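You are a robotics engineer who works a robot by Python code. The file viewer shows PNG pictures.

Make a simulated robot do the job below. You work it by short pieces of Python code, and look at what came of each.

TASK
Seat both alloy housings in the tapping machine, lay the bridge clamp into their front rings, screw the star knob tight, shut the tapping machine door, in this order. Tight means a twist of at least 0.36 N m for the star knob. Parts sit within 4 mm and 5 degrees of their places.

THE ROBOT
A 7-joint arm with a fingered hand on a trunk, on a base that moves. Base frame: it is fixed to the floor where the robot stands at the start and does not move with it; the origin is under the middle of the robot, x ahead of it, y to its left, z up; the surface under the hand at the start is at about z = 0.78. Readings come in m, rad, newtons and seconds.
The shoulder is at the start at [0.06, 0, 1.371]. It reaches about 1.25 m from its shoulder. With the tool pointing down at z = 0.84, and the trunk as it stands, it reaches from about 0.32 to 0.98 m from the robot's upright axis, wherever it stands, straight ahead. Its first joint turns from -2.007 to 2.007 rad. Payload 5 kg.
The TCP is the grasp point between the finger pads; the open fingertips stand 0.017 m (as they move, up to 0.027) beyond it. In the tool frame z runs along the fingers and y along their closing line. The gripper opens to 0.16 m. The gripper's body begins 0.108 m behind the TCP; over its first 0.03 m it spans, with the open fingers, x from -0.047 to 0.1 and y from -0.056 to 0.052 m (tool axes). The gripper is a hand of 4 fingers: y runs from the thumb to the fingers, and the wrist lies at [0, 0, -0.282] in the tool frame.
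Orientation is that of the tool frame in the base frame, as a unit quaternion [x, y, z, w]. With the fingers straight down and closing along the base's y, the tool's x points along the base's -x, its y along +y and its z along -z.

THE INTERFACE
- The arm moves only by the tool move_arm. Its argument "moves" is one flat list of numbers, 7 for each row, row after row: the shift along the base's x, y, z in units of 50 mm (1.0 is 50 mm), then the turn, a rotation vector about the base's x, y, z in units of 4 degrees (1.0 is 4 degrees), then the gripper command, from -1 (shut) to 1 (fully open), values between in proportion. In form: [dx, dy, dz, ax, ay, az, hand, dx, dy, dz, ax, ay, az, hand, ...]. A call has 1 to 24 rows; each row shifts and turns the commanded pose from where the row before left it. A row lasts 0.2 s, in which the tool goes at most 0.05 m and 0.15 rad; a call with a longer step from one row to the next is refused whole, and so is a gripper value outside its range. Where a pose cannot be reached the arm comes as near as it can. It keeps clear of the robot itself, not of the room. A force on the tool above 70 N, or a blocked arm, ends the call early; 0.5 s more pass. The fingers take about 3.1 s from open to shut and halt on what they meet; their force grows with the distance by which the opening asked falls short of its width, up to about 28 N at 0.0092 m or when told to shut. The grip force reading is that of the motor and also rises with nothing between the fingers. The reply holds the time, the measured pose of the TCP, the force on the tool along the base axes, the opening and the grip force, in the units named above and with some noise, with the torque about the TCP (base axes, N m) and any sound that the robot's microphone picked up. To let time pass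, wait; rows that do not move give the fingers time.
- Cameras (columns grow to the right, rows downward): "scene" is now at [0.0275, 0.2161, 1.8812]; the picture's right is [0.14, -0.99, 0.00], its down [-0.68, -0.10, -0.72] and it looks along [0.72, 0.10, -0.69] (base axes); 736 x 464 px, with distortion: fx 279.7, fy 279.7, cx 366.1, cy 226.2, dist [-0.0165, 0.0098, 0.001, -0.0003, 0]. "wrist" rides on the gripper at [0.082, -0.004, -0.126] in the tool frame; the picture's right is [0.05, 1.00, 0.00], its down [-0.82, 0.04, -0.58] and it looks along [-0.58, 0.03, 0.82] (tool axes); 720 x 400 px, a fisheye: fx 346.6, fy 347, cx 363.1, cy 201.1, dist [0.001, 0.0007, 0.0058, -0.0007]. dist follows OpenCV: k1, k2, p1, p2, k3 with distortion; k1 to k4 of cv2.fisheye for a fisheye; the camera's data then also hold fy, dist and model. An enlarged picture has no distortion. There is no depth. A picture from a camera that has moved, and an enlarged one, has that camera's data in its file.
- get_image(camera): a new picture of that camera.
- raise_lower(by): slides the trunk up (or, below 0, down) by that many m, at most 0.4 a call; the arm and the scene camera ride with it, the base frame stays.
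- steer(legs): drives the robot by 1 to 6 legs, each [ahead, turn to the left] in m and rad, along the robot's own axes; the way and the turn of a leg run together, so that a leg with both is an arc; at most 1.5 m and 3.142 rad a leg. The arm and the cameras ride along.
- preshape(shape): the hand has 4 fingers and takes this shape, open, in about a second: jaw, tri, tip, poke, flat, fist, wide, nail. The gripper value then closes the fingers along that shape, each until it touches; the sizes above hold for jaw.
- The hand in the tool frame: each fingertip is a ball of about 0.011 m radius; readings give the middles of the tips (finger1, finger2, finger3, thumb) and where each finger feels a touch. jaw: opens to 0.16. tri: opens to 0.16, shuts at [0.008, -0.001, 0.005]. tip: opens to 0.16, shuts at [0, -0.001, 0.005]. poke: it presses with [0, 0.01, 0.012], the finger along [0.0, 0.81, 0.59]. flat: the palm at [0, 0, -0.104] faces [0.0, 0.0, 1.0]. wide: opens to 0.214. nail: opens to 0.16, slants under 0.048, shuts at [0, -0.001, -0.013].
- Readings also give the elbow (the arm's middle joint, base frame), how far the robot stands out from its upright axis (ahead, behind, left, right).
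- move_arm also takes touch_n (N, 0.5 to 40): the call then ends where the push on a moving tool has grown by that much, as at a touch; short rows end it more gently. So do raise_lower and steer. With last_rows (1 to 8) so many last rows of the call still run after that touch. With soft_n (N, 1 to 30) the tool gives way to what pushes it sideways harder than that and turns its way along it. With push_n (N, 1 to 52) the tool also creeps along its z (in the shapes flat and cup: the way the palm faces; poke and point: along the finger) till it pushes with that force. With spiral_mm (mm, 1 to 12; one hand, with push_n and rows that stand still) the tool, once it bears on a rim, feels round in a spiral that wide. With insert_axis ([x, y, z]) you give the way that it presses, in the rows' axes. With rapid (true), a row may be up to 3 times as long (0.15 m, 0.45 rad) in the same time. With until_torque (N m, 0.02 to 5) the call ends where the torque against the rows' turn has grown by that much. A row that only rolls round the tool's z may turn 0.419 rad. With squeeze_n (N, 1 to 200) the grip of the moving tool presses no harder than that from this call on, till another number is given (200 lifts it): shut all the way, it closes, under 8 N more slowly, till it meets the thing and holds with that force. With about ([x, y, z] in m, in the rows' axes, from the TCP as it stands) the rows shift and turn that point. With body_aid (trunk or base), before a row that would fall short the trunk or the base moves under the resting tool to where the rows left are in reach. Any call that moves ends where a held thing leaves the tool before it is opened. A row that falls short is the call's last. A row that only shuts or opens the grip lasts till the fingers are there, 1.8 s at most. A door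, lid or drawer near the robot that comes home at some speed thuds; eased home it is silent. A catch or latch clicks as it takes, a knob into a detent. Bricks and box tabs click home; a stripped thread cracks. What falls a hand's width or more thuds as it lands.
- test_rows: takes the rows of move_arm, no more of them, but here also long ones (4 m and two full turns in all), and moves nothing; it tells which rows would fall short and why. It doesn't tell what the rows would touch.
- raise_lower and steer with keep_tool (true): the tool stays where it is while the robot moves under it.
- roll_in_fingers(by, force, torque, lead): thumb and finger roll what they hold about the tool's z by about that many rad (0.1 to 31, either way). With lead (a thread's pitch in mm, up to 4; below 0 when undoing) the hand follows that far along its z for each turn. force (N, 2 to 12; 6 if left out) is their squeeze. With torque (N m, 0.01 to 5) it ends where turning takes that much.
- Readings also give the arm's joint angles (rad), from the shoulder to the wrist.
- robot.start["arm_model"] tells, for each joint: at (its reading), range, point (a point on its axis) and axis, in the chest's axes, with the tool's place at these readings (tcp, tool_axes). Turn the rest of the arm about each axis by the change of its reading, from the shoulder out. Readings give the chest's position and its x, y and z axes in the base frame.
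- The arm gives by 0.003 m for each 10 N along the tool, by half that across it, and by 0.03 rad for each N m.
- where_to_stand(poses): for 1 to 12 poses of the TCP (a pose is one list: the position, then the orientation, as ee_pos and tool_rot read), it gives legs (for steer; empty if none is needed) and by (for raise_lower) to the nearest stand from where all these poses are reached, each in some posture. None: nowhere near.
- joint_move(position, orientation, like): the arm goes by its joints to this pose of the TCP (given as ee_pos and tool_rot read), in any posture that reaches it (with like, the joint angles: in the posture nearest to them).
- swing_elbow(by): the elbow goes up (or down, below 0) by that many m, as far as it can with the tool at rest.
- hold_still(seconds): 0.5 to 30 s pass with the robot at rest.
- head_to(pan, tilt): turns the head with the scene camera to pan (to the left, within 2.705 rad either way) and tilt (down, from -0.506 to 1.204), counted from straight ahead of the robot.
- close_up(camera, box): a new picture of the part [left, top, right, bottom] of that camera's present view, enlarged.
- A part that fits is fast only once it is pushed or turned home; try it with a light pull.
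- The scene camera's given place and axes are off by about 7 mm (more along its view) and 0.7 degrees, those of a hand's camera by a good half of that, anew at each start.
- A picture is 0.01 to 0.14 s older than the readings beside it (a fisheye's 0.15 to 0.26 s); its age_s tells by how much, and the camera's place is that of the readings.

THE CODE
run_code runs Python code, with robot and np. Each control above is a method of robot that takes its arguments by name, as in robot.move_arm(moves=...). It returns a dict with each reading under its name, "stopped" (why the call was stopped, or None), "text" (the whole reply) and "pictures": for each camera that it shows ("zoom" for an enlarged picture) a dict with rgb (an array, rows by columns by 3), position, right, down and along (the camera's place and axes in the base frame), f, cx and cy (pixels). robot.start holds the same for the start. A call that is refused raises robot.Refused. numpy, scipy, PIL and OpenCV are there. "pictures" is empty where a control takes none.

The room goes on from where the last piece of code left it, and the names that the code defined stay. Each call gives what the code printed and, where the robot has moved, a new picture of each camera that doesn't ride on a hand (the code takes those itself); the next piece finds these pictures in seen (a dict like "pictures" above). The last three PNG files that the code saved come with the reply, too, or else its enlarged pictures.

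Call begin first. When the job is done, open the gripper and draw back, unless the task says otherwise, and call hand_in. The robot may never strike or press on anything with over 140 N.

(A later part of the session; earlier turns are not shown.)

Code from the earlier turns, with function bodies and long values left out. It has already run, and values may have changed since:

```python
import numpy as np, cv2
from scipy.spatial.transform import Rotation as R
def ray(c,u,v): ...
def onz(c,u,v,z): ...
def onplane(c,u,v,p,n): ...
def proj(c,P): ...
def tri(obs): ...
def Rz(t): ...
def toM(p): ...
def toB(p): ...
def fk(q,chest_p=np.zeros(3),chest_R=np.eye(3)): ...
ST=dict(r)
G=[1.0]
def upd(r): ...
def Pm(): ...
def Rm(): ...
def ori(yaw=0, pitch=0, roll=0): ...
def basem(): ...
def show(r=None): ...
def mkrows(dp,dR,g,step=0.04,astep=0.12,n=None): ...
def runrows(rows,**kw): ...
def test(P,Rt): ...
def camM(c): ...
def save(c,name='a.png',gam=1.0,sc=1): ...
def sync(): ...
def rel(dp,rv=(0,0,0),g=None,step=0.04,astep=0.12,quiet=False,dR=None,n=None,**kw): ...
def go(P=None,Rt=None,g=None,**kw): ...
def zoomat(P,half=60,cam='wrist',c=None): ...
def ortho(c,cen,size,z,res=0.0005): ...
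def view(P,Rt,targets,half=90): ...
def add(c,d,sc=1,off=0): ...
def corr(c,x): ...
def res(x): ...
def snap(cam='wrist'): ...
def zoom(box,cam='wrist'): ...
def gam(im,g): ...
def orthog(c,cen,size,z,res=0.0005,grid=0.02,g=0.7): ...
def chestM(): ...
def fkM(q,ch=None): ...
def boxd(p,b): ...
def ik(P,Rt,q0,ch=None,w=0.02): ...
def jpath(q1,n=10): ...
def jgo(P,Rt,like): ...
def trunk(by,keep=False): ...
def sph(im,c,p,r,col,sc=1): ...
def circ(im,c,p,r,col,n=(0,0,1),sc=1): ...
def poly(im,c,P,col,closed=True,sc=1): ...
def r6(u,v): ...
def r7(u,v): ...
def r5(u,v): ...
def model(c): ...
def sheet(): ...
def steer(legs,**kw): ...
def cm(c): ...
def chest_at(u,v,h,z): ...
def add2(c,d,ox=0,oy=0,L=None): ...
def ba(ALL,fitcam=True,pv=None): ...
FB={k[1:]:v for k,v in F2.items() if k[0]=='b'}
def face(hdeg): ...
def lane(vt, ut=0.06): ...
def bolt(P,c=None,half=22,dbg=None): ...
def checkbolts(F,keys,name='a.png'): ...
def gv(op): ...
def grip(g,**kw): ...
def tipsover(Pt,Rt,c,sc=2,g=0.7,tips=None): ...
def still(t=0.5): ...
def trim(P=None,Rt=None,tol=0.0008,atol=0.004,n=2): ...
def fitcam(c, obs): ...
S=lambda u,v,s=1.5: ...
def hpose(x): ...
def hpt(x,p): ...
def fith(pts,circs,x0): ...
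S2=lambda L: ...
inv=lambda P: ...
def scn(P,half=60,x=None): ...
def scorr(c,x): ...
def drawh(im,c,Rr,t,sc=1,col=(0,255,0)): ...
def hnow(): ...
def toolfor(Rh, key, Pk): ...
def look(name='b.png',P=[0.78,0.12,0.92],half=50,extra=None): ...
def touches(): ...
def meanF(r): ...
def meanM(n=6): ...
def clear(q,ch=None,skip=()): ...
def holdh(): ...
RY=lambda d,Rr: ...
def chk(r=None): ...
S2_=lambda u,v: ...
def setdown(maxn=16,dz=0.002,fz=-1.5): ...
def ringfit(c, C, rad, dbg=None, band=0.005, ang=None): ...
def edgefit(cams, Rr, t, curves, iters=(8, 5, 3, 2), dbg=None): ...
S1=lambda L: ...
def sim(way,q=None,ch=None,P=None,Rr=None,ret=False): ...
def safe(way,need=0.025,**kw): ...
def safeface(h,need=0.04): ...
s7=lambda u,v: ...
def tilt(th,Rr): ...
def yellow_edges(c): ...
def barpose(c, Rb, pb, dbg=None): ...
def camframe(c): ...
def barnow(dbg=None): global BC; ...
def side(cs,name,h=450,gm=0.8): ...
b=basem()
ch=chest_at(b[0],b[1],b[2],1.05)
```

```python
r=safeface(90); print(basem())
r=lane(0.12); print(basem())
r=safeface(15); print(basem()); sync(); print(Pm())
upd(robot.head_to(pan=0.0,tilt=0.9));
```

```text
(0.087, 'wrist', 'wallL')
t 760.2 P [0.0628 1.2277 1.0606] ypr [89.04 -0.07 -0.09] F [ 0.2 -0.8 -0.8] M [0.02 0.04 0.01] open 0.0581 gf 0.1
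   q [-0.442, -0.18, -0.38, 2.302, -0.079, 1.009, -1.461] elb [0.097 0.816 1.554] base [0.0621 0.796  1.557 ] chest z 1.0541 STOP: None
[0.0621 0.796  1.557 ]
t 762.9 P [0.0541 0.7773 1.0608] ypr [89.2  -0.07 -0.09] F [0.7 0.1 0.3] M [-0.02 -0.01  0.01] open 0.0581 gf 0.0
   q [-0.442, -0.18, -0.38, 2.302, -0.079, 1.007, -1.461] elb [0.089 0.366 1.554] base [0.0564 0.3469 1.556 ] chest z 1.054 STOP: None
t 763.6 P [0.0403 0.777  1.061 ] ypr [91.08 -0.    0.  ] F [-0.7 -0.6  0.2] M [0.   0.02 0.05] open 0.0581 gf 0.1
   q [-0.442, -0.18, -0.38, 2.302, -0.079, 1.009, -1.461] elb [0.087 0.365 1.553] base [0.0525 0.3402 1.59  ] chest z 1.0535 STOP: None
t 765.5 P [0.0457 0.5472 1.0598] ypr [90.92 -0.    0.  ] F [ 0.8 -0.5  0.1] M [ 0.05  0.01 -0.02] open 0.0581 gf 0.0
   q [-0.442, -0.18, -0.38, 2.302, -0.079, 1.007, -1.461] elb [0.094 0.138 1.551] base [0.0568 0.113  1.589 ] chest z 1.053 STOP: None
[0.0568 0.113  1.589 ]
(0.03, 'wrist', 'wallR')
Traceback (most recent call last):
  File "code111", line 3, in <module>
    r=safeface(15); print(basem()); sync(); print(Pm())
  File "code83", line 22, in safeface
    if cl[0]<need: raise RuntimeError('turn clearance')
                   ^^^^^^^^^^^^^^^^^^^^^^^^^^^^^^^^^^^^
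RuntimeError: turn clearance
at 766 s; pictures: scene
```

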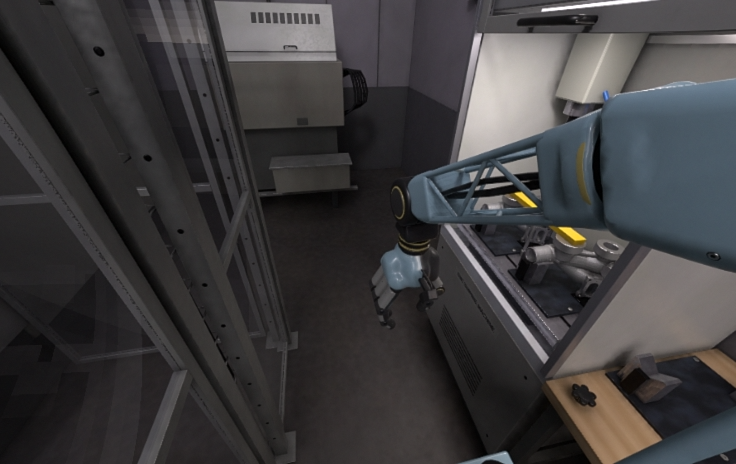

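```python
k1=scn(np.array([0.51,0.40,0.80]),22); save(k1,'k1.png',0.6)
r=lane(0.05); print(basem())
r=safeface(15); print(basem()); sync(); print(Pm())
upd(robot.head_to(pan=0.0,tilt=0.9));
k2=scn(np.array([0.51,0.40,0.80]),22); save(k2,'k2.png',0.6)
```

```text
t 766.7 P [0.0464 0.4849 1.0615] ypr [90.92 -0.    0.  ] F [-0.4  0.9 -0.3] M [ 0.03  0.01 -0.01] open 0.0581 gf 0.0
   q [-0.442, -0.18, -0.38, 2.302, -0.079, 1.009, -1.461] elb [0.093 0.074 1.553] base [0.0599 0.0534 1.586 ] chest z 1.0531 STOP: None
[0.0599 0.0534 1.586 ]
(0.068, 'wrist', 'wallR')
t 770.4 P [0.4757 0.1749 1.0596] ypr [15.64 -0.12  0.11] F [ 0.4 -1.1  0.4] M [ 0.02 -0.    0.01] open 0.0581 gf 0.0
   q [-0.442, -0.178, -0.38, 2.302, -0.077, 1.007, -1.463] elb [0.089 0.025 1.549] base [0.0604 0.0512 0.275 ] chest z 1.0531 STOP: None
[0.0604 0.0512 0.275 ]
[0.4757 0.1749 1.0596]
at 772 s; pictures: scene, k1.png, k2.png
```

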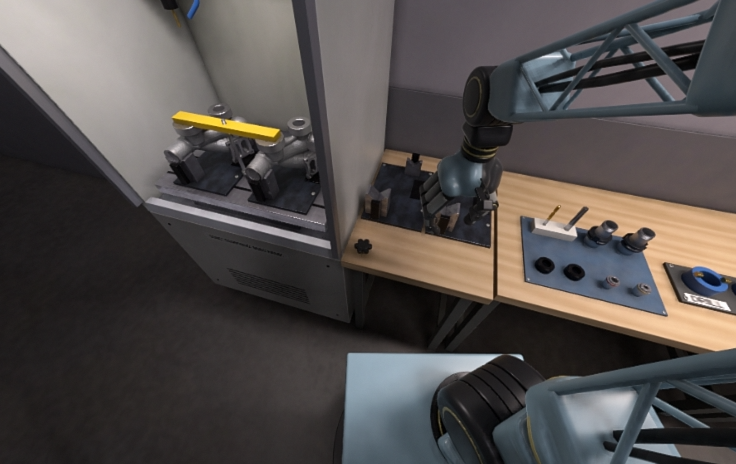

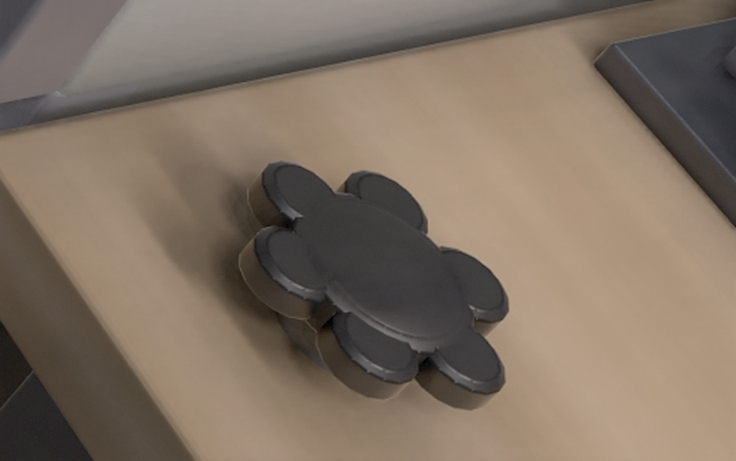

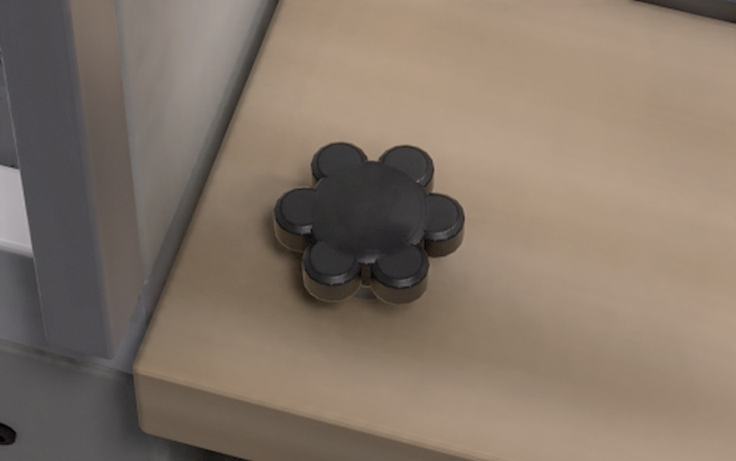

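```python
r=upd(robot.preshape(shape='tip')); G[0]=1.0; print(r['fingertips'],r['opening'])
safe([([0.50,0.24,1.02],ori(15)),([0.50,0.26,0.93],ori(35))])
trim()
cA=snap(); save(cA,'w.png',0.8)
kA=zoomat(np.array([0.51,0.40,0.80]),60,'wrist'); save(kA,'kA.png',0.6)
checkbolts(FB,list(FB.keys()),None)
```

```text
[[0.03, 0.1201, -0.0114], [-0.0001, 0.0893, 0.0072], [-0.0299, 0.1177, -0.0089], [0.0002, -0.0888, 0.0053]] 0.1602
[0.5  0.24 1.02] q [-0.49 -0.03 -0.34  2.26 -0.01  0.9  -1.4 ] elb [0.15 0.08 1.55] clr 0.15 ('wrist', 'wallR') min|q6| 0.9 err 0.0
[0.5  0.26 0.93] q [-0.46  0.13 -0.29  2.34  0.06  0.68 -1.78] elb [0.2  0.13 1.54] clr 0.13 ('wrist', 'wallR') min|q6| 0.68 err 0.0
t 774.7 P [0.4989 0.2597 0.9314] ypr [34.85  0.21 -0.15] F [-0.8 -1.3  0.5] M [ 0.03 -0.07 -0.01] open 0.1601 gf 0.1
   q [-0.466, 0.127, -0.291, 2.339, 0.061, 0.679, -1.777] elb [0.204 0.128 1.544] base [0.0604 0.0512 0.277 ] chest z 1.0532 STOP: None
   > joints allow a turn about the tool's z of: [0.175, -1.222]
Lbl [2.5 0.1] 0.84
Lbr [ 4.9 -1.5] 0.26
Lfr [ 1.9 -0.1] 0.9
Rbl [-11.7  -6.1] 0.3
Rfl [-10.9  -5.9] 0.38
Rfr [ 2.5 -1.1] 0.83
hole [-11.5  -6.1] 0.29
rRb [ 8.5 -8.1] 0.27
rRf [11.9  2.5] 0.32
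Rbr [4.3 0.1] 0.85
at 777 s; pictures: scene, w.png, kA.png
```

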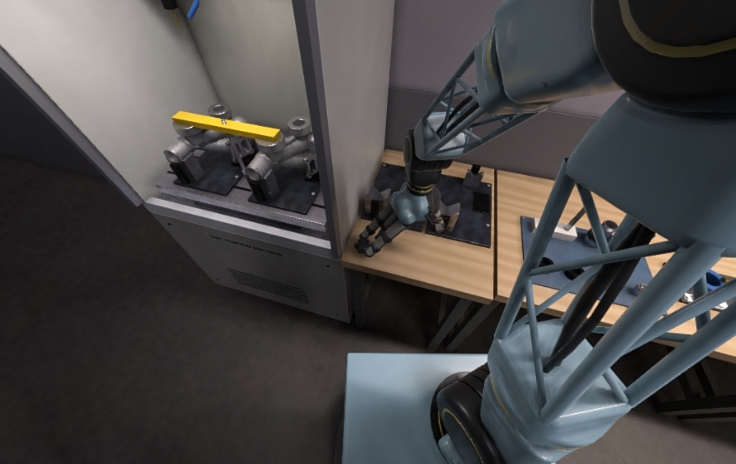

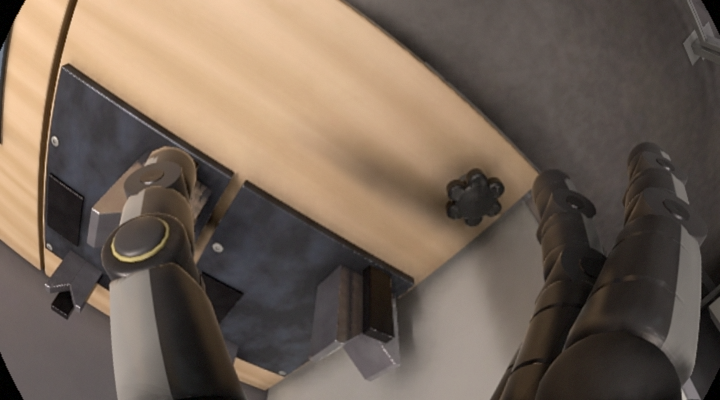

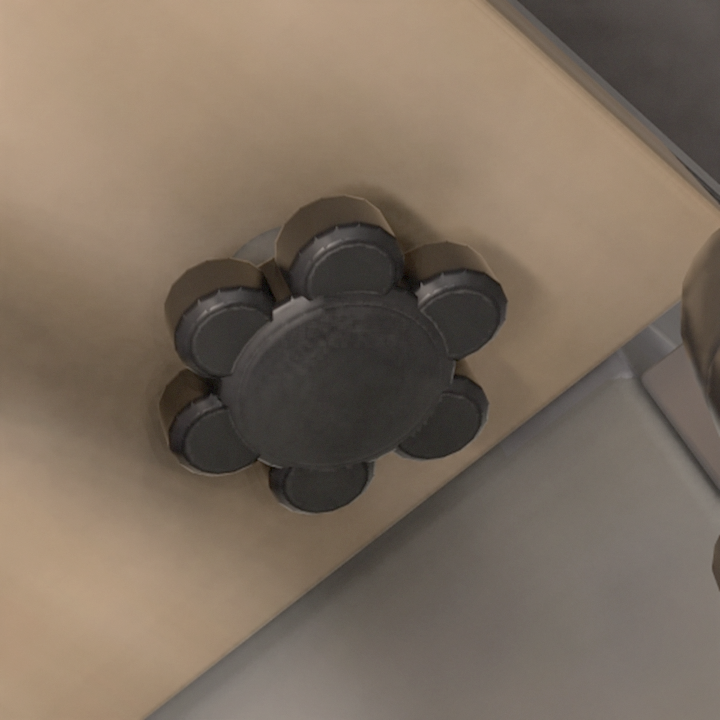

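```python
grip(gv(0.08)); print(ST['fingertips'])
safe([([0.51,0.29,0.90],ori(80))])
trim()
cB=snap(); save(cB,'w.png',0.8)
kB=zoomat(np.array([0.51,0.40,0.80]),60,'wrist'); save(kB,'kB.png',0.6)
```

```text
[[0.0301, 0.125, -0.0152], [0.0002, 0.05, 0.006], [-0.0296, 0.1237, -0.0136], [0.0003, -0.0531, 0.0039]]
[0.51 0.29 0.9 ] q [-0.38  0.22 -0.15  2.31  0.06  0.62 -2.51] elb [0.24 0.15 1.53] clr 0.1 ('wrist', 'wallR') min|q6| 0.62 err 0.0
t 780.8 P [0.5099 0.2919 0.8993] ypr [80.11 -0.33  0.34] F [-0.1  0.4  0.6] M [0.01 0.02 0.  ] open 0.08 gf 0.1
   q [-0.367, 0.218, -0.134, 2.307, 0.047, 0.627, -2.496] elb [0.24  0.155 1.532] base [0.0604 0.0512 0.277 ] chest z 1.0531 STOP: None
   > joints allow a turn about the tool's z of: [0.524, -0.524]
at 783 s; pictures: scene, w.png, kB.png
```

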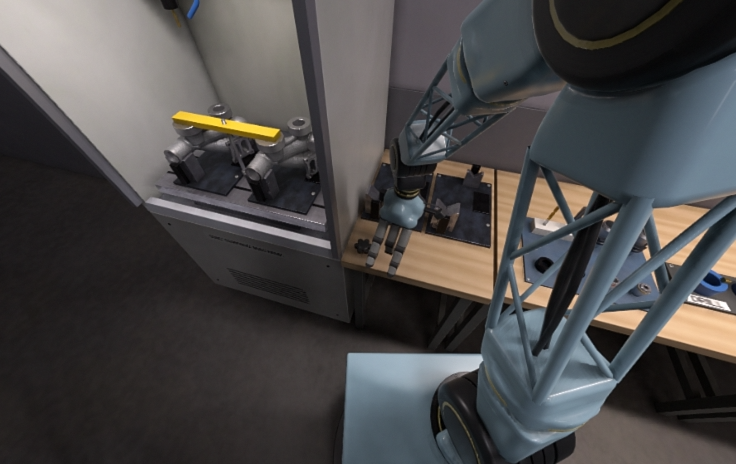

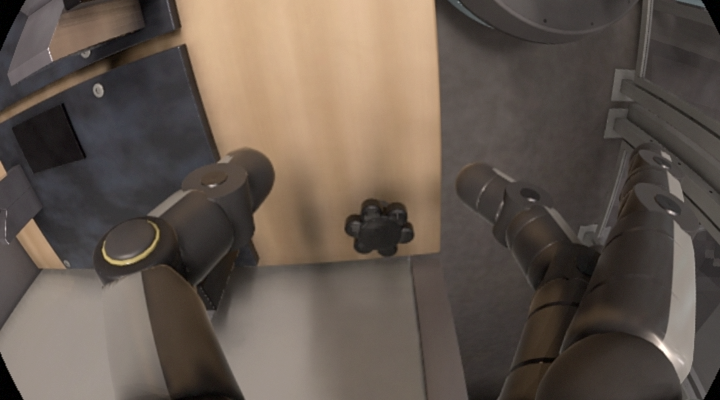

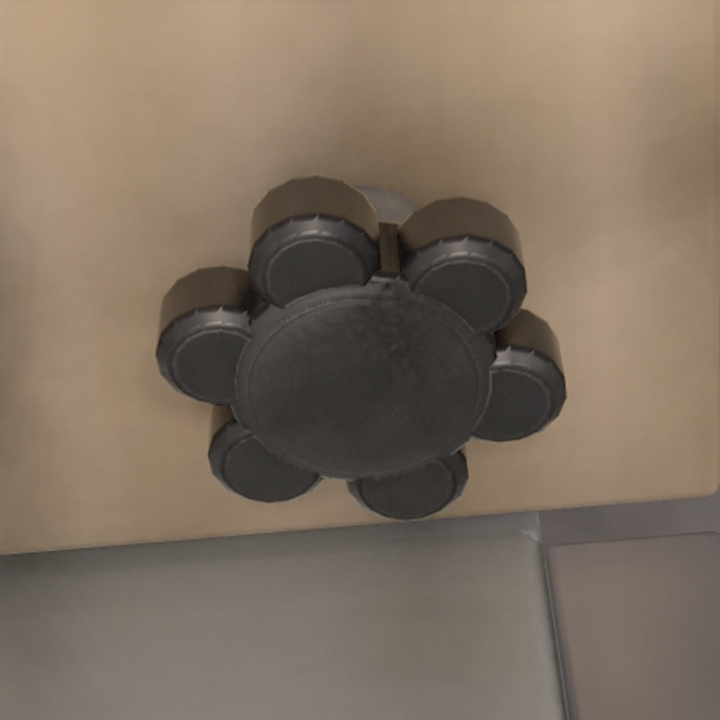

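```python
pa=[(350,275),(460,315),(440,420),(320,480),(220,440),(228,338)]
pb_=[(315,272),(462,290),(512,398),(408,478),(268,462),(212,362)]
for z in [0.805,0.815]:
    print(np.array([onz(kA,*p,z) for p in pa]).round(4)); print(np.array([onz(kB,*p,z) for p in pb_]).round(4))
```

```text
[[0.4957 0.3856 0.805 ]
 [0.4896 0.4056 0.805 ]
 [0.5054 0.4199 0.805 ]
 [0.5267 0.4138 0.805 ]
 [0.5316 0.3937 0.805 ]
 [0.5163 0.3792 0.805 ]]
[[0.5149 0.3803 0.805 ]
 [0.4948 0.3857 0.805 ]
 [0.4888 0.4064 0.805 ]
 [0.5049 0.4205 0.805 ]
 [0.5254 0.415  0.805 ]
 [0.5312 0.3948 0.805 ]]
[[0.4934 0.3786 0.815 ]
 [0.4876 0.3979 0.815 ]
 [0.5027 0.4116 0.815 ]
 [0.5232 0.4058 0.815 ]
 [0.5278 0.3865 0.815 ]
 [0.5132 0.3725 0.815 ]]
[[0.5143 0.3727 0.815 ]
 [0.4951 0.3779 0.815 ]
 [0.4893 0.3976 0.815 ]
 [0.5048 0.411  0.815 ]
 [0.5243 0.4058 0.815 ]
 [0.5298 0.3866 0.815 ]]
at 783 s; pictures: none, as the robot has not moved
```

```python
L=[]
for i in range(6):
    p,e=tri([(kA,*pa[i]),(kB,*pb_[(i+1)%6])]);L.append(p);print(p.round(4),e.round(4))
L=np.array(L);KC=L.mean(0);print(KC, np.linalg.norm(L[:,:2]-KC[:2],axis=1))
an=np.degrees(np.arctan2(L[:,1]-KC[1],L[:,0]-KC[0]));print(an%60)
KA=np.mean(an%60)
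def drawk(c,C,a,zt,zb,zh,rl=0.0085,rc=0.0215,rh=0.012,gm=0.6):
    im=gam(c['rgb'],gm).copy()
    for i in range(6):
        t=np.radians(a+60*i);p=np.array([C[0]+rc*np.cos(t),C[1]+rc*np.sin(t),0])
        circ(im,c,p+[0,0,zt],rl,(255,0,0));circ(im,c,p+[0,0,zb],rl,(0,255,0))
    circ(im,c,[C[0],C[1],zh],rh,(0,0,255))
    return im
save(np.hstack([drawk(k,KC,KA,KC[2]-0.0015,KC[2]-0.012,0.78,rc=0.021) for k in (kA,kB)]),'a.png')
# bench edge and wall
for p in [(0,555),(400,525),(715,497)]: print(onz(kB,*p,0.78))
for p in [(150,715),(660,320)]: print(onz(kA,*p,0.78))
print(tri([(kB,550,545),(kA,641,374)]))
```

```text
[0.4949 0.3832 0.8083] [0.0001 0.0001]
[0.4889 0.403  0.8086] [0.0002 0.0002]
[0.5049 0.4184 0.807 ] [0.0001 0.0001]
[0.5247 0.4092 0.811 ] [0.0002 0.0002]
[0.5307 0.392  0.8079] [0.0003 0.0003]
[0.5144 0.3752 0.8114] [0.0002 0.0002]
[0.5098 0.3968 0.8091] [0.0201 0.0217 0.0221 0.0194 0.0215 0.0221]
[42.5808 43.502  42.7625 39.6469 47.0013 42.1664]
[0.5765 0.4543 0.78  ]
[0.5075 0.4547 0.78  ]
[0.4546 0.454  0.78  ]
[0.5999 0.4539 0.78  ]
[0.473  0.4539 0.78  ]
(array([0.4824, 0.4612, 0.7806]), array([0.0003, 0.0003]))
at 783 s; pictures: a.png
```

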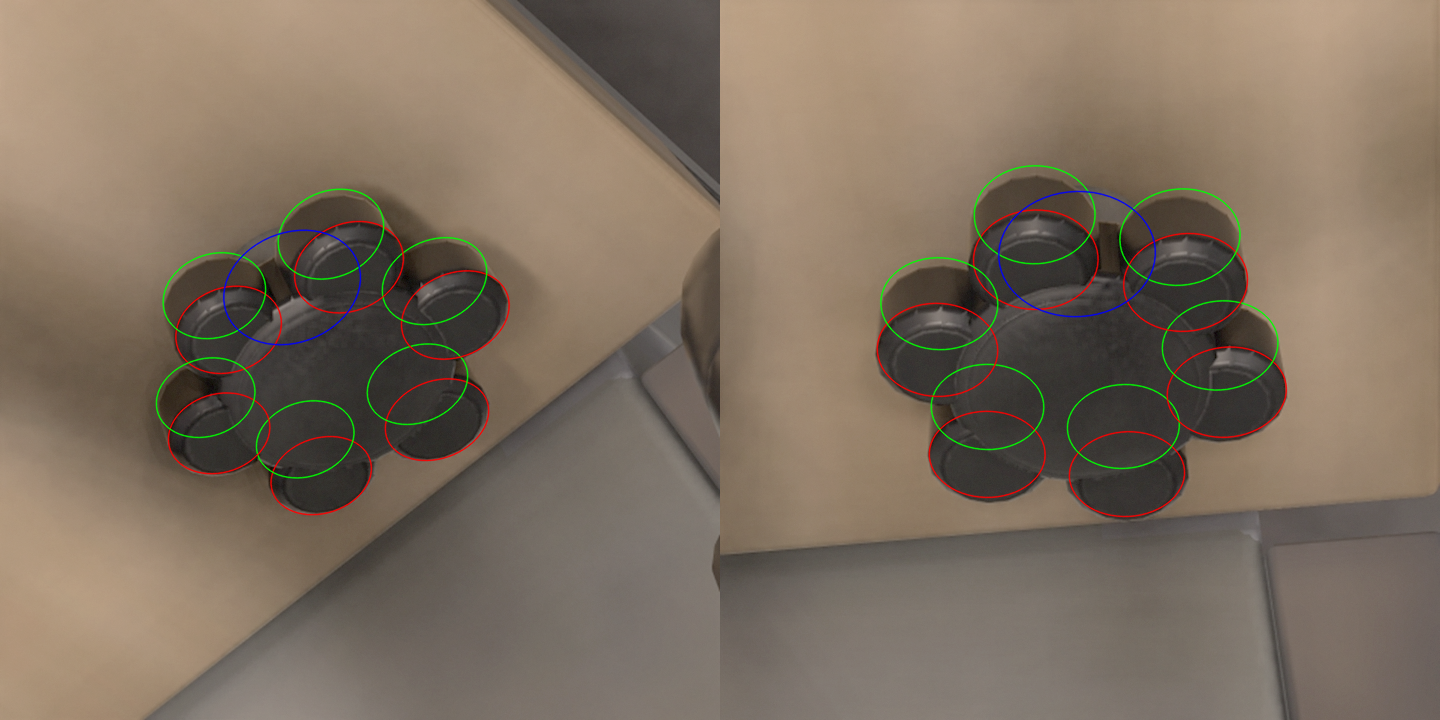

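```python
KC=np.array([0.5098,0.397,0.803])
RK=ori(103,15)
PK=KC-RK@np.array([0,-0.0015,0.005])
print(PK)
grip(gv(0.072)); print(ST['fingertips'])
way=[(PK-RK[:,2]*0.07,RK)]
sim(way+[(PK,RK)])
safe(way)
trim()
c=snap(); save(c,'w.png',0.8)
k=zoomat(KC,70,'wrist'); save(drawk(k,KC,KA,0.8075,0.799,0.78,rc=0.0212),'a.png')
```

```text
[0.5086 0.3954 0.8078]
[[0.0301, 0.125, -0.0152], [-0.0004, 0.0462, 0.0057], [-0.0301, 0.1238, -0.0146], [0.0004, -0.0493, 0.0044]]
[0.5127 0.3777 0.8754] q [ 0.16  0.34  0.46  2.27  0.21  0.49 -3.  ] elb [0.32 0.11 1.51] clr 0.052 ('hand', 'wallR') min|q6| 0.49 err 0.0
[0.5086 0.3954 0.8078] q [ 0.08  0.48  0.42  2.28  0.18  0.33 -2.97] elb [0.38 0.14 1.48] clr 0.035 ('hand', 'wallR') min|q6| 0.33 err 0.0
[0.5127 0.3777 0.8754] q [ 0.16  0.34  0.46  2.27  0.21  0.49 -3.  ] elb [0.32 0.11 1.51] clr 0.052 ('hand', 'wallR') min|q6| 0.49 err 0.0
t 785.9 P [0.5132 0.3784 0.8774] ypr [102.82  15.12   0.23] F [ 0.3 -0.4  0.4] M [0.01 0.03 0.04] open 0.072 gf 0.0
   q [0.159, 0.342, 0.461, 2.269, 0.215, 0.492, -3.005] elb [0.321 0.112 1.514] base [0.0604 0.0512 0.277 ] chest z 1.0538 STOP: None
   > joints allow a turn about the tool's z of: [3.316, -0.175]
at 788 s; pictures: scene, w.png, a.png
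```

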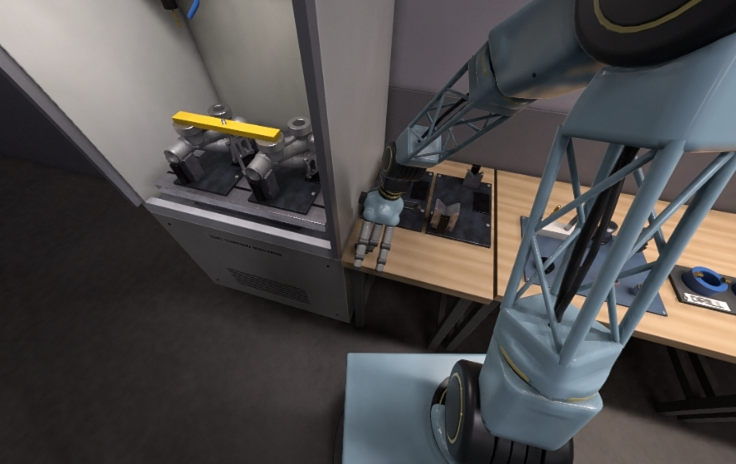

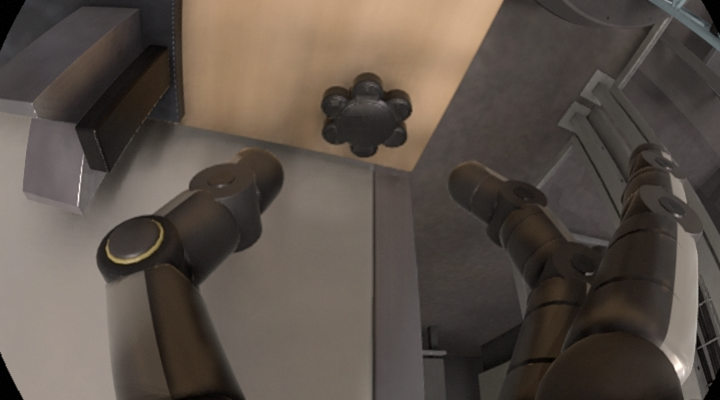

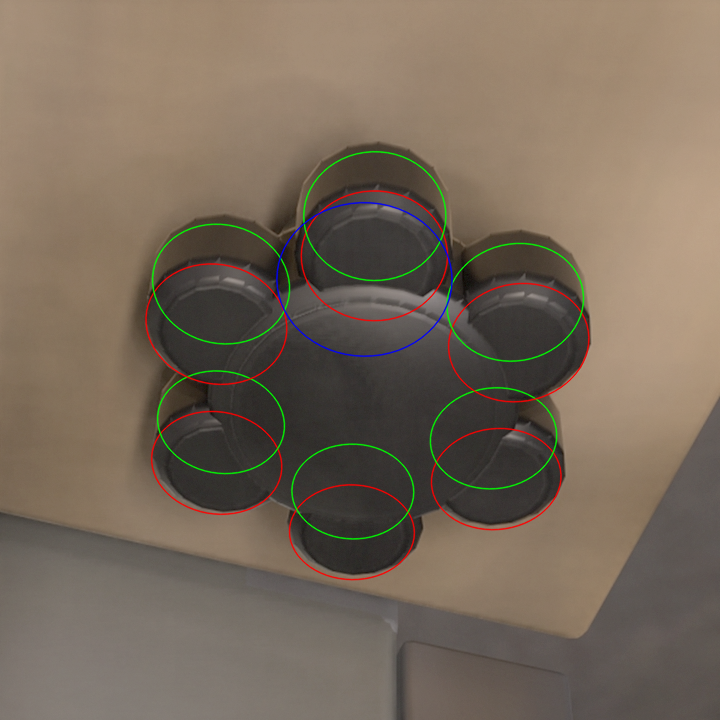

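```python
b=basem()
sim([(Pm(),Rm()),(PK,RK)],ch=chest_at(b[0],b[1],b[2],0.95))
trunk(-0.10,keep=True)
trim(PK-RK[:,2]*0.07,RK)
W=sim([(PK,RK)],ret=True)
r=go(PK-RK[:,2]*0.025,RK,step=0.01,touch_n=4); trim()
c=snap(); save(c,'w.png',0.8)
k=zoomat(KC,100,'wrist'); save(drawk(k,KC,KA,0.8075,0.799,0.78,rc=0.0212),'a.png')
```

```text
[0.5129 0.3782 0.8746] q [ 0.26  0.17  0.55  2.19  0.24  0.73 -2.99] elb [0.24 0.09 1.44] clr 0.052 ('hand', 'wallR') min|q6| 0.73 err 0.0
[0.5086 0.3954 0.8078] q [ 0.18  0.29  0.52  2.24  0.19  0.56 -2.93] elb [0.29 0.11 1.42] clr 0.035 ('hand', 'wallR') min|q6| 0.56 err 0.0
t 790.2 P [0.5128 0.3783 0.8753] ypr [103.24  15.11   0.17] F [-0.6 -0.6  0.5] M [ 0.01 -0.01 -0.03] open 0.072 gf 0.0
   q [0.279, 0.178, 0.572, 2.196, 0.234, 0.726, -2.986] elb [0.244 0.09  1.439] base [0.0604 0.0512 0.277 ] chest z 0.9547 STOP: None
[0.5086 0.3954 0.8078] q [ 0.19  0.3   0.54  2.24  0.17  0.55 -2.92] elb [0.3  0.11 1.42] clr 0.035 ('hand', 'wallR') min|q6| 0.55 err 0.0
t 794.6 P [0.5098 0.3899 0.8309] ypr [102.94  14.87  -0.04] F [0.6 0.1 0.1] M [ 0.04 -0.01 -0.03] open 0.072 gf 0.1
   q [0.234, 0.257, 0.565, 2.231, 0.185, 0.607, -2.93] elb [0.28  0.099 1.426] base [0.0604 0.0512 0.277 ] chest z 0.9548 STOP: None
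   > joints allow a turn about the tool's z of: [4.538, -0.175]
at 797 s; pictures: scene, w.png, a.png
```

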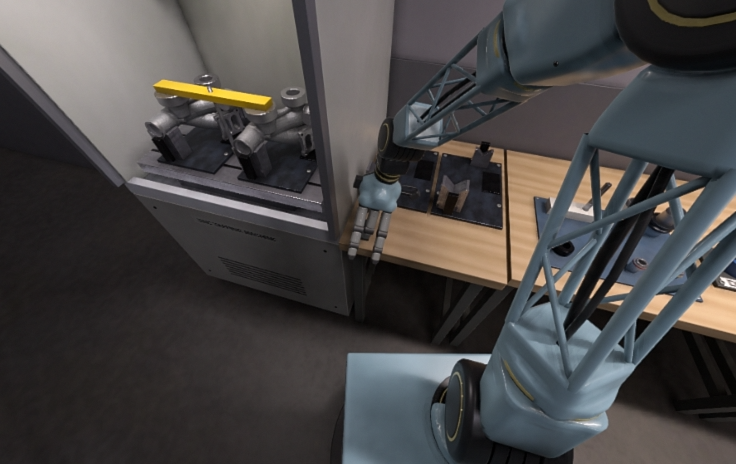

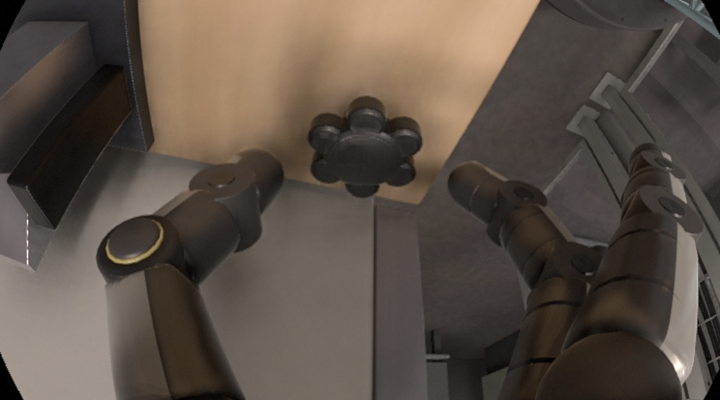

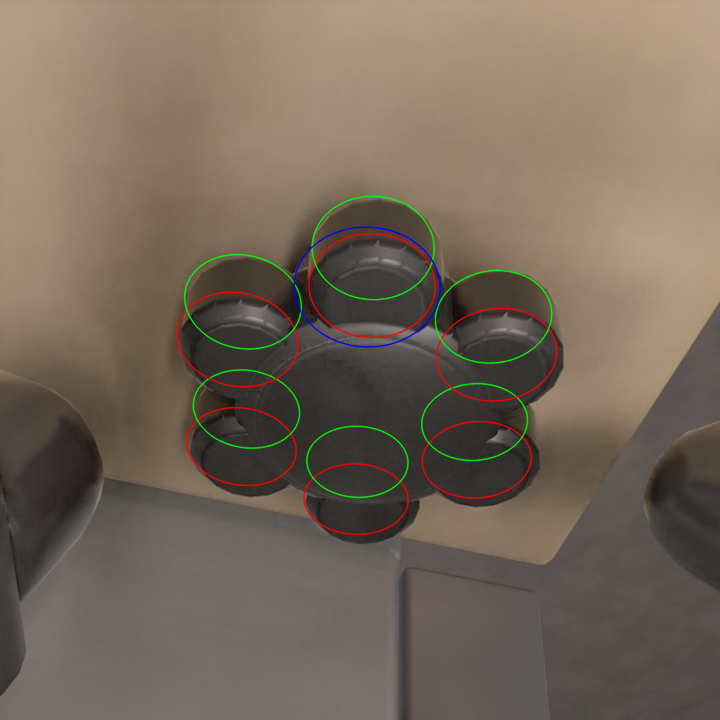

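```python
r=go(PK+[0,0,0.0005],RK,step=0.006,touch_n=4); trim()
r=grip(-1,squeeze_n=10); r=still(0.8); show(r); print(ST['fingertips'],ST.get('touch'),meanF(r))
c=snap(); save(c,'w.png',0.8)
k=zoomat(KC,110,'wrist'); save(drawk(k,KC,KA,0.8075,0.799,0.78,rc=0.0212),'a.png')
```

```text
t 798.2 P [0.5094 0.3952 0.8071] ypr [103.17  15.28   0.03] F [-0.7 -0.2 -0.1] M [0.02 0.02 0.01] open 0.072 gf 0.0
   q [0.325, 0.328, 0.688, 2.239, 0.08, 0.546, -2.834] elb [0.309 0.086 1.416] base [0.0604 0.0512 0.277 ] chest z 0.9544 STOP: None
   > joints allow a turn about the tool's z of: [4.363, -0.175]
t 803.4 P [0.5088 0.3963 0.806 ] ypr [103.01  15.12   0.04] F [-0.1 -0.9  0.2] M [-0.01  0.05 -0.02] open 0.0472 gf 10.3
   q [0.353, 0.34, 0.728, 2.239, 0.044, 0.543, -2.796] elb [0.317 0.082 1.409] base [0.0604 0.0512 0.277 ] chest z 0.9546 STOP: None
   > mean force: [-0.26, 0.02, 0.41]
   > touch: [-, [-0.0021, 0.0253, 0.0062], -, [-0.0024, -0.0264, 0.0029]]
[[0.0296, 0.0987, 0.0031], [0.0, 0.0328, 0.0054], [-0.0307, 0.0979, 0.0036], [0.0, -0.0365, 0.0039]] [None, [-0.0021, 0.0253, 0.0062], None, [-0.0024, -0.0264, 0.0029]] [-0.2545 -0.057   0.41  ]
at 803 s; pictures: scene, w.png, a.png
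```

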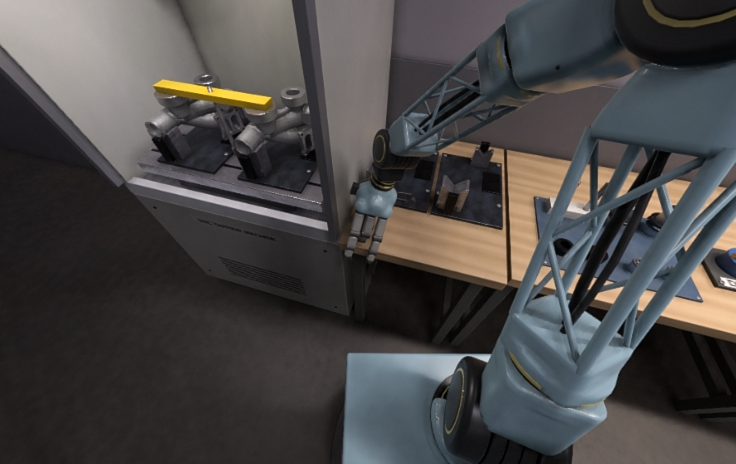

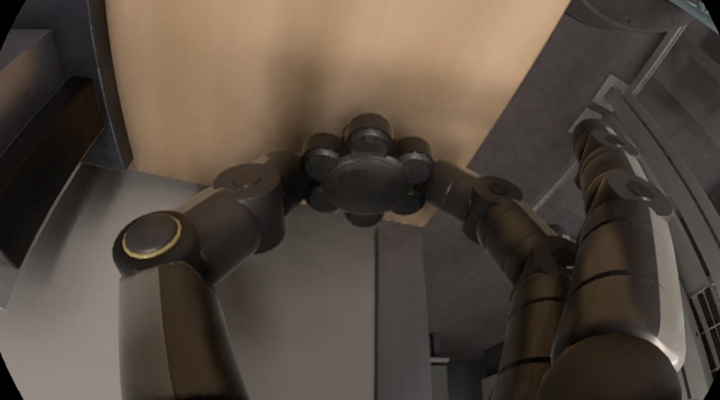

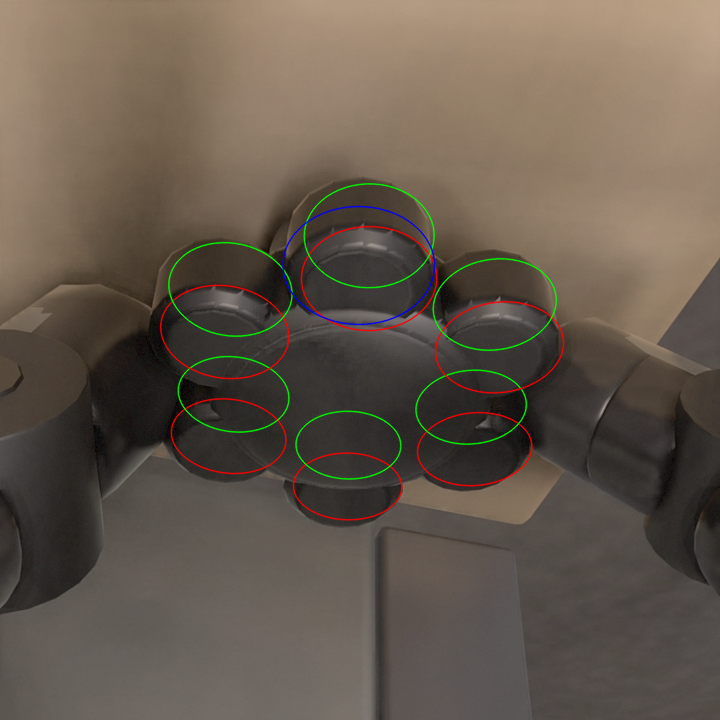

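```python
r=rel([0,-0.003,0.015],step=0.005,quiet=True); r=still(1.0); print(Pm(),meanF(r),ST['opening'],ST.get('touch'))
c=snap(); save(c,'w.png',0.8)
d=Pm()-np.array([0.5088,0.3963,0.806])
k=zoomat(KC+d,110,'wrist'); save(drawk(k,KC+d,KA,0.8075+d[2],0.799+d[2],0.78+d[2],rc=0.0212),'a.png')
```

```text
[0.5099 0.3941 0.8231] [-0.0098 -0.1389 -0.57  ] 0.0472 [None, [-0.0022, 0.0254, 0.0059], None, [-0.0012, -0.0261, 0.0039]]
at 806 s; pictures: scene, w.png, a.png
```

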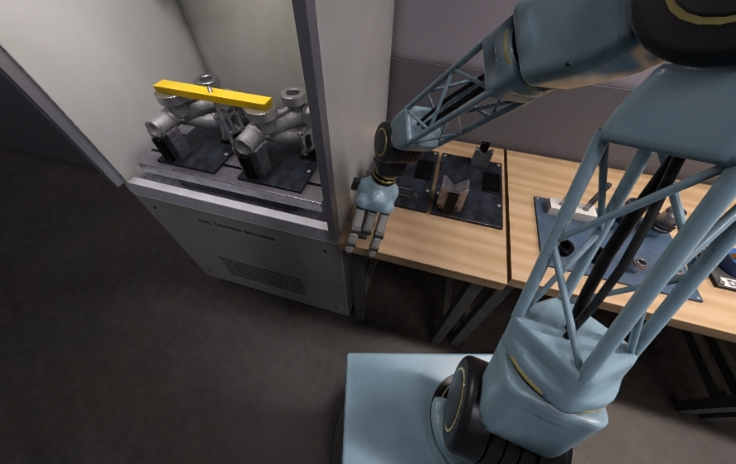

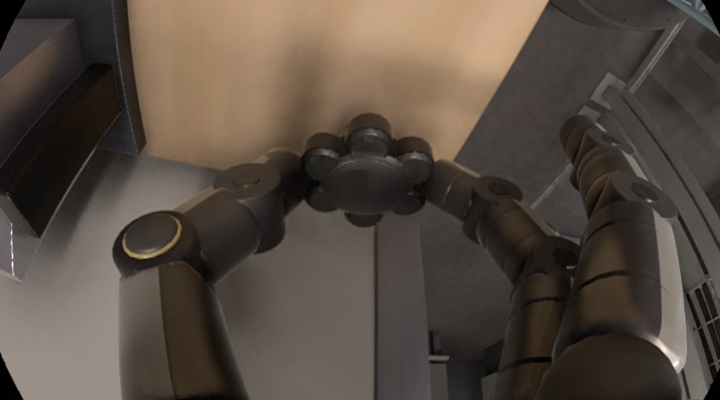

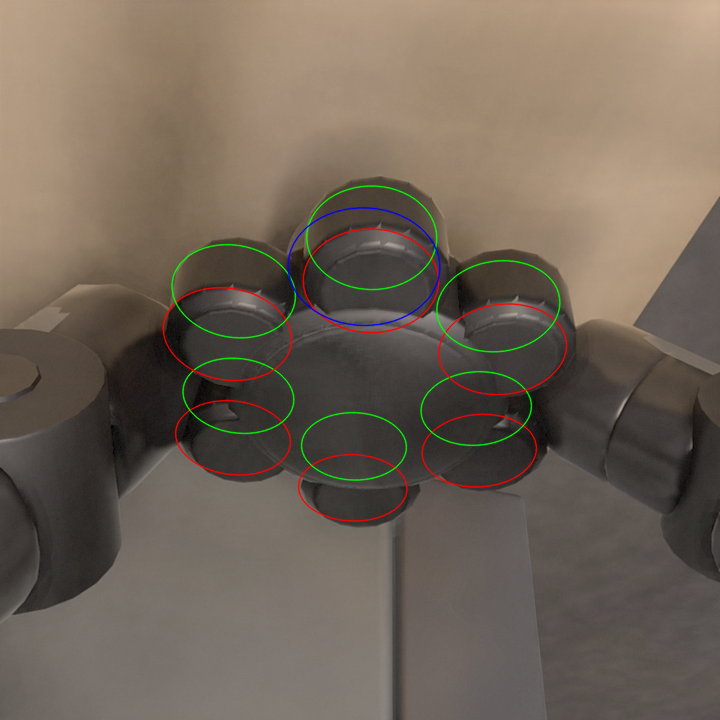

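```python
RK2=ori(85,15); K2=np.array([0.513,0.285,0.803]); P2=K2-RK2@np.array([0,-0.0015,0.005])
safe([(P2+[0,0,0.02],RK2)],step=0.02,astep=0.06)
trim()
r=go(P2+[0,0,0.003],RK2,step=0.005,touch_n=2)
for i in range(8):
    r=rel([0,0,-0.001],quiet=True); r=still(0.6);F=meanF(r);print(Pm(),F.round(2))
    if F[2]>0.3: break
c=snap(); save(c,'w.png',0.8)
```

```text
[0.5114 0.2838 0.8278] q [ 0.59  0.16  0.71  2.38  0.26  0.53 -2.89] elb [0.23 0.06 1.44] clr 0.079 ('hand', 'bvL') min|q6| 0.53 err 0.0
t 807.3 P [0.5105 0.2865 0.8276] ypr [85.06 14.88  0.07] F [-0.8  0.2 -0.5] M [-0.02  0.   -0.02] open 0.0472 gf 10.2
   q [0.494, 0.145, 0.611, 2.381, 0.295, 0.543, -2.918] elb [0.226 0.067 1.44 ] base [0.0604 0.0512 0.277 ] chest z 0.9525 STOP: None
   > touch: [-, [-0.0017, 0.0253, 0.0055], -, [-0.0028, -0.0259, 0.0038]]
   > joints allow a turn about the tool's z of: [6.109, 0.0]
t 809.7 P [0.5129 0.2841 0.8093] ypr [85.22 14.79  0.12] F [ 0.3 -0.4 -0.4] M [ 0.02  0.02 -0.01] open 0.0472 gf 10.0
   q [0.435, 0.18, 0.548, 2.391, 0.293, 0.497, -2.932] elb [0.244 0.072 1.437] base [0.0604 0.0512 0.277 ] chest z 0.9534 STOP: None
   > touch: [-, [-0.0021, 0.0253, 0.0063], -, [-0.0019, -0.0259, 0.004]]
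   > joints allow a turn about the tool's z of: [6.109, 0.0]
[0.5125 0.2816 0.8095] [-0.02 -0.22 -0.7 ]
[0.5107 0.2829 0.8077] [ 0.2   0.01 -0.62]
[0.5107 0.2829 0.8077] [ 0.05 -0.06 -0.59]
[0.5112 0.2828 0.8071] [ 0.17  0.17 -0.51]
[0.5114 0.2829 0.8069] [-0.09 -0.19 -0.1 ]
[0.5116 0.2828 0.8053] [-0.12 -0.09  2.53]
at 816 s; pictures: scene, w.png
```

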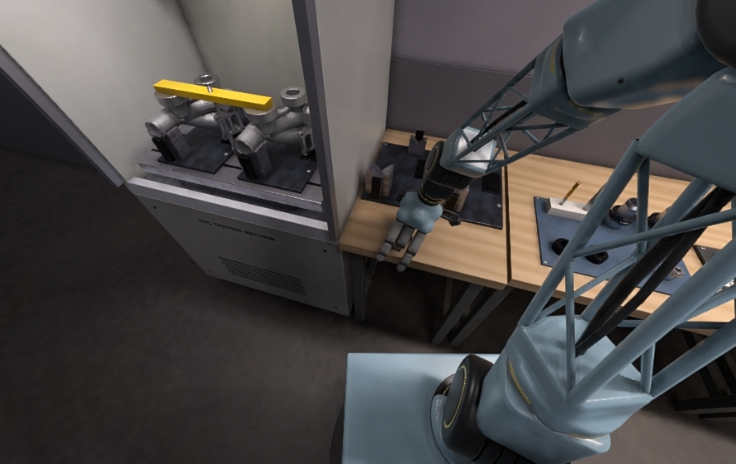

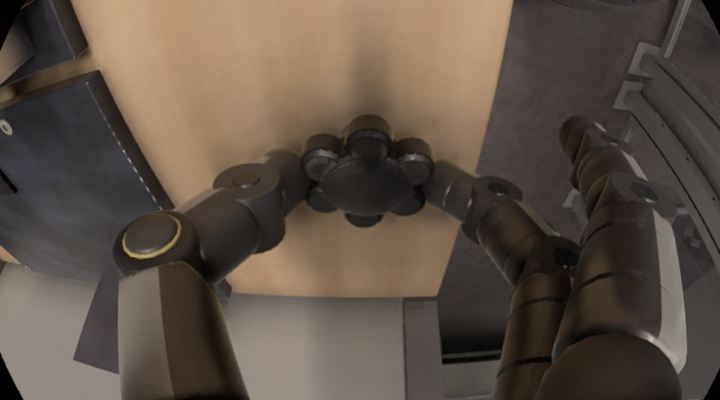

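```python
r=rel([0,0,0.0007],quiet=True)
r=grip(gv(0.075)); still(0.5); sync()
r=rel([0,0,0.06],step=0.02,quiet=True)
safe([([0.512,0.284,0.88],ori(85))])
r=upd(robot.preshape(shape='jaw')); G[0]=1.0
grip(gv(0.078)); trim()
from scipy.optimize import minimize, least_squares
def knobmodel(rc=0.0212,rl=0.0088):
    return rc,rl
def knobsil(c,C,Rk,rc=0.0212,rl=0.0088,zt=0.0045,zb=-0.004,sc=1):
    # silhouette mask of lobes (convex hull of two circles each) and core
    H,W=c['rgb'].shape[:2];m=np.zeros((H,W),np.uint8);t=np.linspace(0,2*np.pi,40,endpoint=False)
    for i in range(7):
        p=np.array([rc*np.cos(i*np.pi/3),rc*np.sin(i*np.pi/3),0]) if i<6 else np.zeros(3); r_=rl if i<6 else 0.019
        P=[p+np.stack([rr*np.cos(t),rr*np.sin(t),np.full(40,z)],1) for rr,z in((r_,zt),(r_,zb),(r_-0.0012,zt+0.0015),(r_-0.0012,zb-0.0015))]
        px=proj(c,np.vstack(P)@Rk.T+C)
        cv2.fillConvexPoly(m,cv2.convexHull((px*16).astype(np.int32)),255,cv2.LINE_AA,4)
    return m
K2=np.array([0.5125,0.284,0.803])
k=zoomat(K2,75,'wrist'); kC=k
m=knobsil(k,K2,Rz(np.radians(85)));im=gam(k['rgb'],0.6).copy();cv2.drawContours(im,cv2.findContours((m>127).astype(np.uint8),cv2.RETR_EXTERNAL,cv2.CHAIN_APPROX_NONE)[0],-1,(255,0,0),1);save(im,'a.png')
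```

```text
[0.512 0.284 0.88 ] q [ 0.31  0.1   0.56  2.25 -0.07  0.81 -2.48] elb [0.2  0.09 1.45] clr 0.106 ('wrist', 'wallR') min|q6| 0.81 err 0.0
t 820.5 P [0.514  0.2837 0.8795] ypr [84.59  0.32 -0.35] F [ 0.  -0.7  0.5] M [ 0.02 -0.03 -0.03] open 0.0748 gf 0.1
   q [0.325, 0.096, 0.572, 2.25, -0.072, 0.805, -2.477] elb [0.202 0.088 1.447] base [0.0604 0.0512 0.277 ] chest z 0.9534 STOP: None
   > joints allow a turn about the tool's z of: [5.585, -0.524]
at 826 s; pictures: scene, a.png
```

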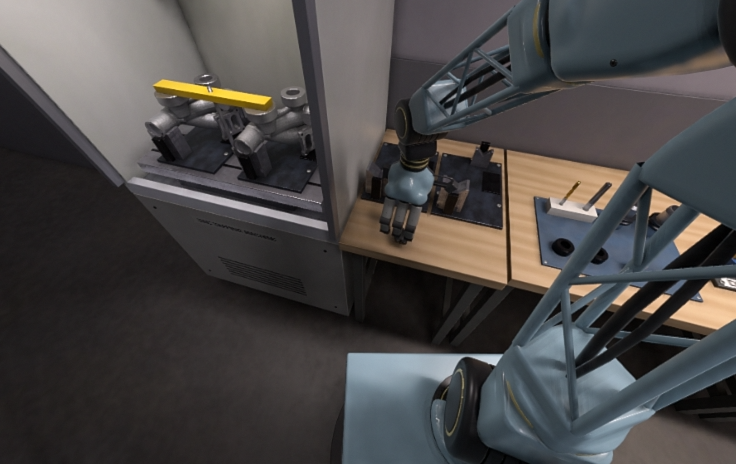

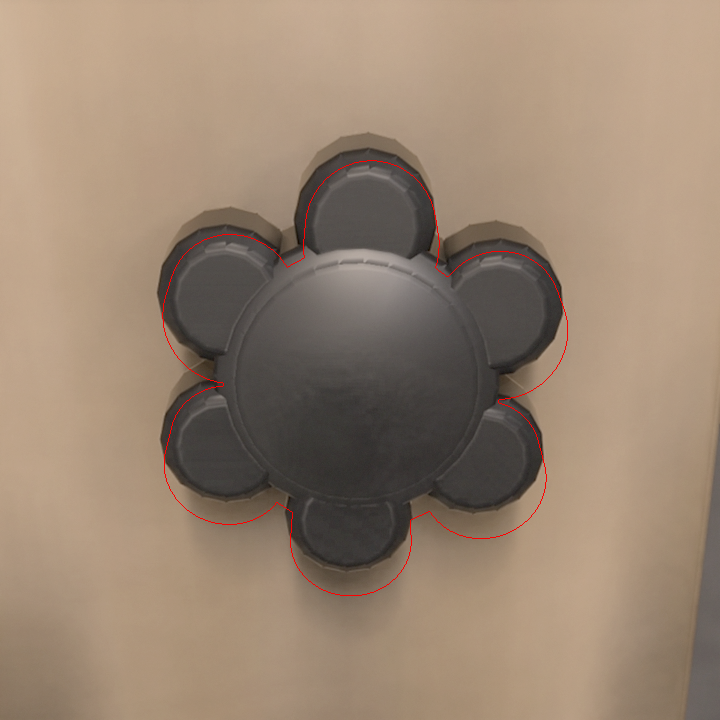

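```python
from scipy.ndimage import map_coordinates, gaussian_filter
KP=dict(rc=0.0212,rl=0.0090,zt=0.0045,zb=-0.004)
def knobpts():
    rc,rl,zt,zb=KP['rc'],KP['rl'],KP['zt'],KP['zb'];t=np.linspace(0,2*np.pi,48,endpoint=False);out=[]
    for i in range(6):
        p=np.array([rc*np.cos(i*np.pi/3),rc*np.sin(i*np.pi/3),0])
        out.append(np.vstack([p+np.stack([rr*np.cos(t),rr*np.sin(t),np.full(48,z)],1) for rr,z in((rl,zt),(rl,zb),(rl-0.0012,zt+0.0015))]))
    return out
def knobfit(c,C,Rk,dof=(0,1,5),dbg=None,wins=(30,14,7,4,4),mask=None):
    g=gaussian_filter(np.log(c['rgb'].astype(float)+12),(1.2,1.2,0));C=np.array(C,float);Rk=Rk.copy();KPs=knobpts()
    for w in wins:
        m=cv2.erode(knobsil(c,C,Rk,**KP),np.ones((7,7),np.uint8));X=[];N=[];T=[];Wt=[]
        for P in KPs:
            px=proj(c,P@Rk.T+C);h=cv2.convexHull(px.astype(np.float32),returnPoints=False).ravel();cen=px[h].mean(0)
            for a,i,b_ in zip(np.roll(h,1),h,np.roll(h,-1)):
                d=px[b_]-px[a];n=np.array([d[1],-d[0]]);n/=np.linalg.norm(n)+1e-9
                if n@(px[i]-cen)<0:n=-n
                q=px[i]+n*6
                if not(0<q[0]<m.shape[1]-1 and 0<q[1]<m.shape[0]-1) or m[int(q[1]),int(q[0])]>0: continue
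                if mask is not None and not mask(P[i]): continue
                s=np.arange(-w-1,w+1.1,0.5);S_=px[i]+s[:,None]*n
                pr=np.stack([map_coordinates(g[...,k_],[S_[:,1],S_[:,0]],order=1,mode='nearest') for k_ in range(3)],1)
                e=np.linalg.norm(pr[3:]-pr[:-3],axis=1)*np.exp(-0.5*((s[3:]+s[:-3])/2/w)**2);j=e.argmax()
                X.append(P[i]);N.append(n);T.append(px[i]+n*(s[j]+s[j+3])/2);Wt.append(min(e[j]/0.1,1))
        X,N,T,Wt=map(np.array,(X,N,T,Wt))
        def f(x):
            y=np.zeros(6);y[list(dof)]=x
            return Wt*((proj(c,X@(R.from_rotvec(y[3:]*0.03).as_matrix()@Rk).T+C+y[:3]*0.001)-T)*N).sum(1)
        o=least_squares(f,np.zeros(len(dof)),loss='cauchy',f_scale=max(1,w/5),diff_step=None);y=np.zeros(6);y[list(dof)]=o.x
        C=C+y[:3]*0.001;Rk=R.from_rotvec(y[3:]*0.03).as_matrix()@Rk
    if dbg:
        im=gam(c['rgb'],0.6).copy();m=knobsil(c,C,Rk,**KP)
        cv2.drawContours(im,cv2.findContours((m>127).astype(np.uint8),cv2.RETR_EXTERNAL,cv2.CHAIN_APPROX_NONE)[0],-1,(255,0,0),1)
        for t_ in T: cv2.circle(im,(int(t_[0]),int(t_[1])),1,(0,255,0),-1)
        save(im,dbg)
    print('knob',C.round(4),'axis',Rk[:,2].round(3),'yaw',round(np.degrees(np.arctan2(Rk[1,0],Rk[0,0])),1),'res',round(np.median(np.abs(o.fun)),2),len(X))
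    return C,Rk
Ck,Rk=knobfit(kC,K2+[0,-0.0035,0],Rz(np.radians(85)),dbg='a.png',wins=(10,6,4,4))
_=knobfit(kC,Ck,Rk,dof=range(6),dbg='b.png',wins=(4,4))
for k_ in (kA,kB): knobfit(k_,KC,Rz(np.radians(43)),dof=range(6),wins=(10,6,4,4))
```

```text
knob [0.513  0.2803 0.803 ] axis [0. 0. 1.] yaw 85.6 res 2.22 184
knob [0.513  0.2814 0.7998] axis [0.    0.019 1.   ] yaw 85.6 res 0.65 181
knob [0.512  0.4022 0.7953] axis [ 0.004 -0.008  1.   ] yaw 43.7 res 0.71 175
knob [0.5101 0.4011 0.7984] axis [ 0.006 -0.003  1.   ] yaw 43.7 res 0.71 168
at 826 s; pictures: a.png, b.png
```

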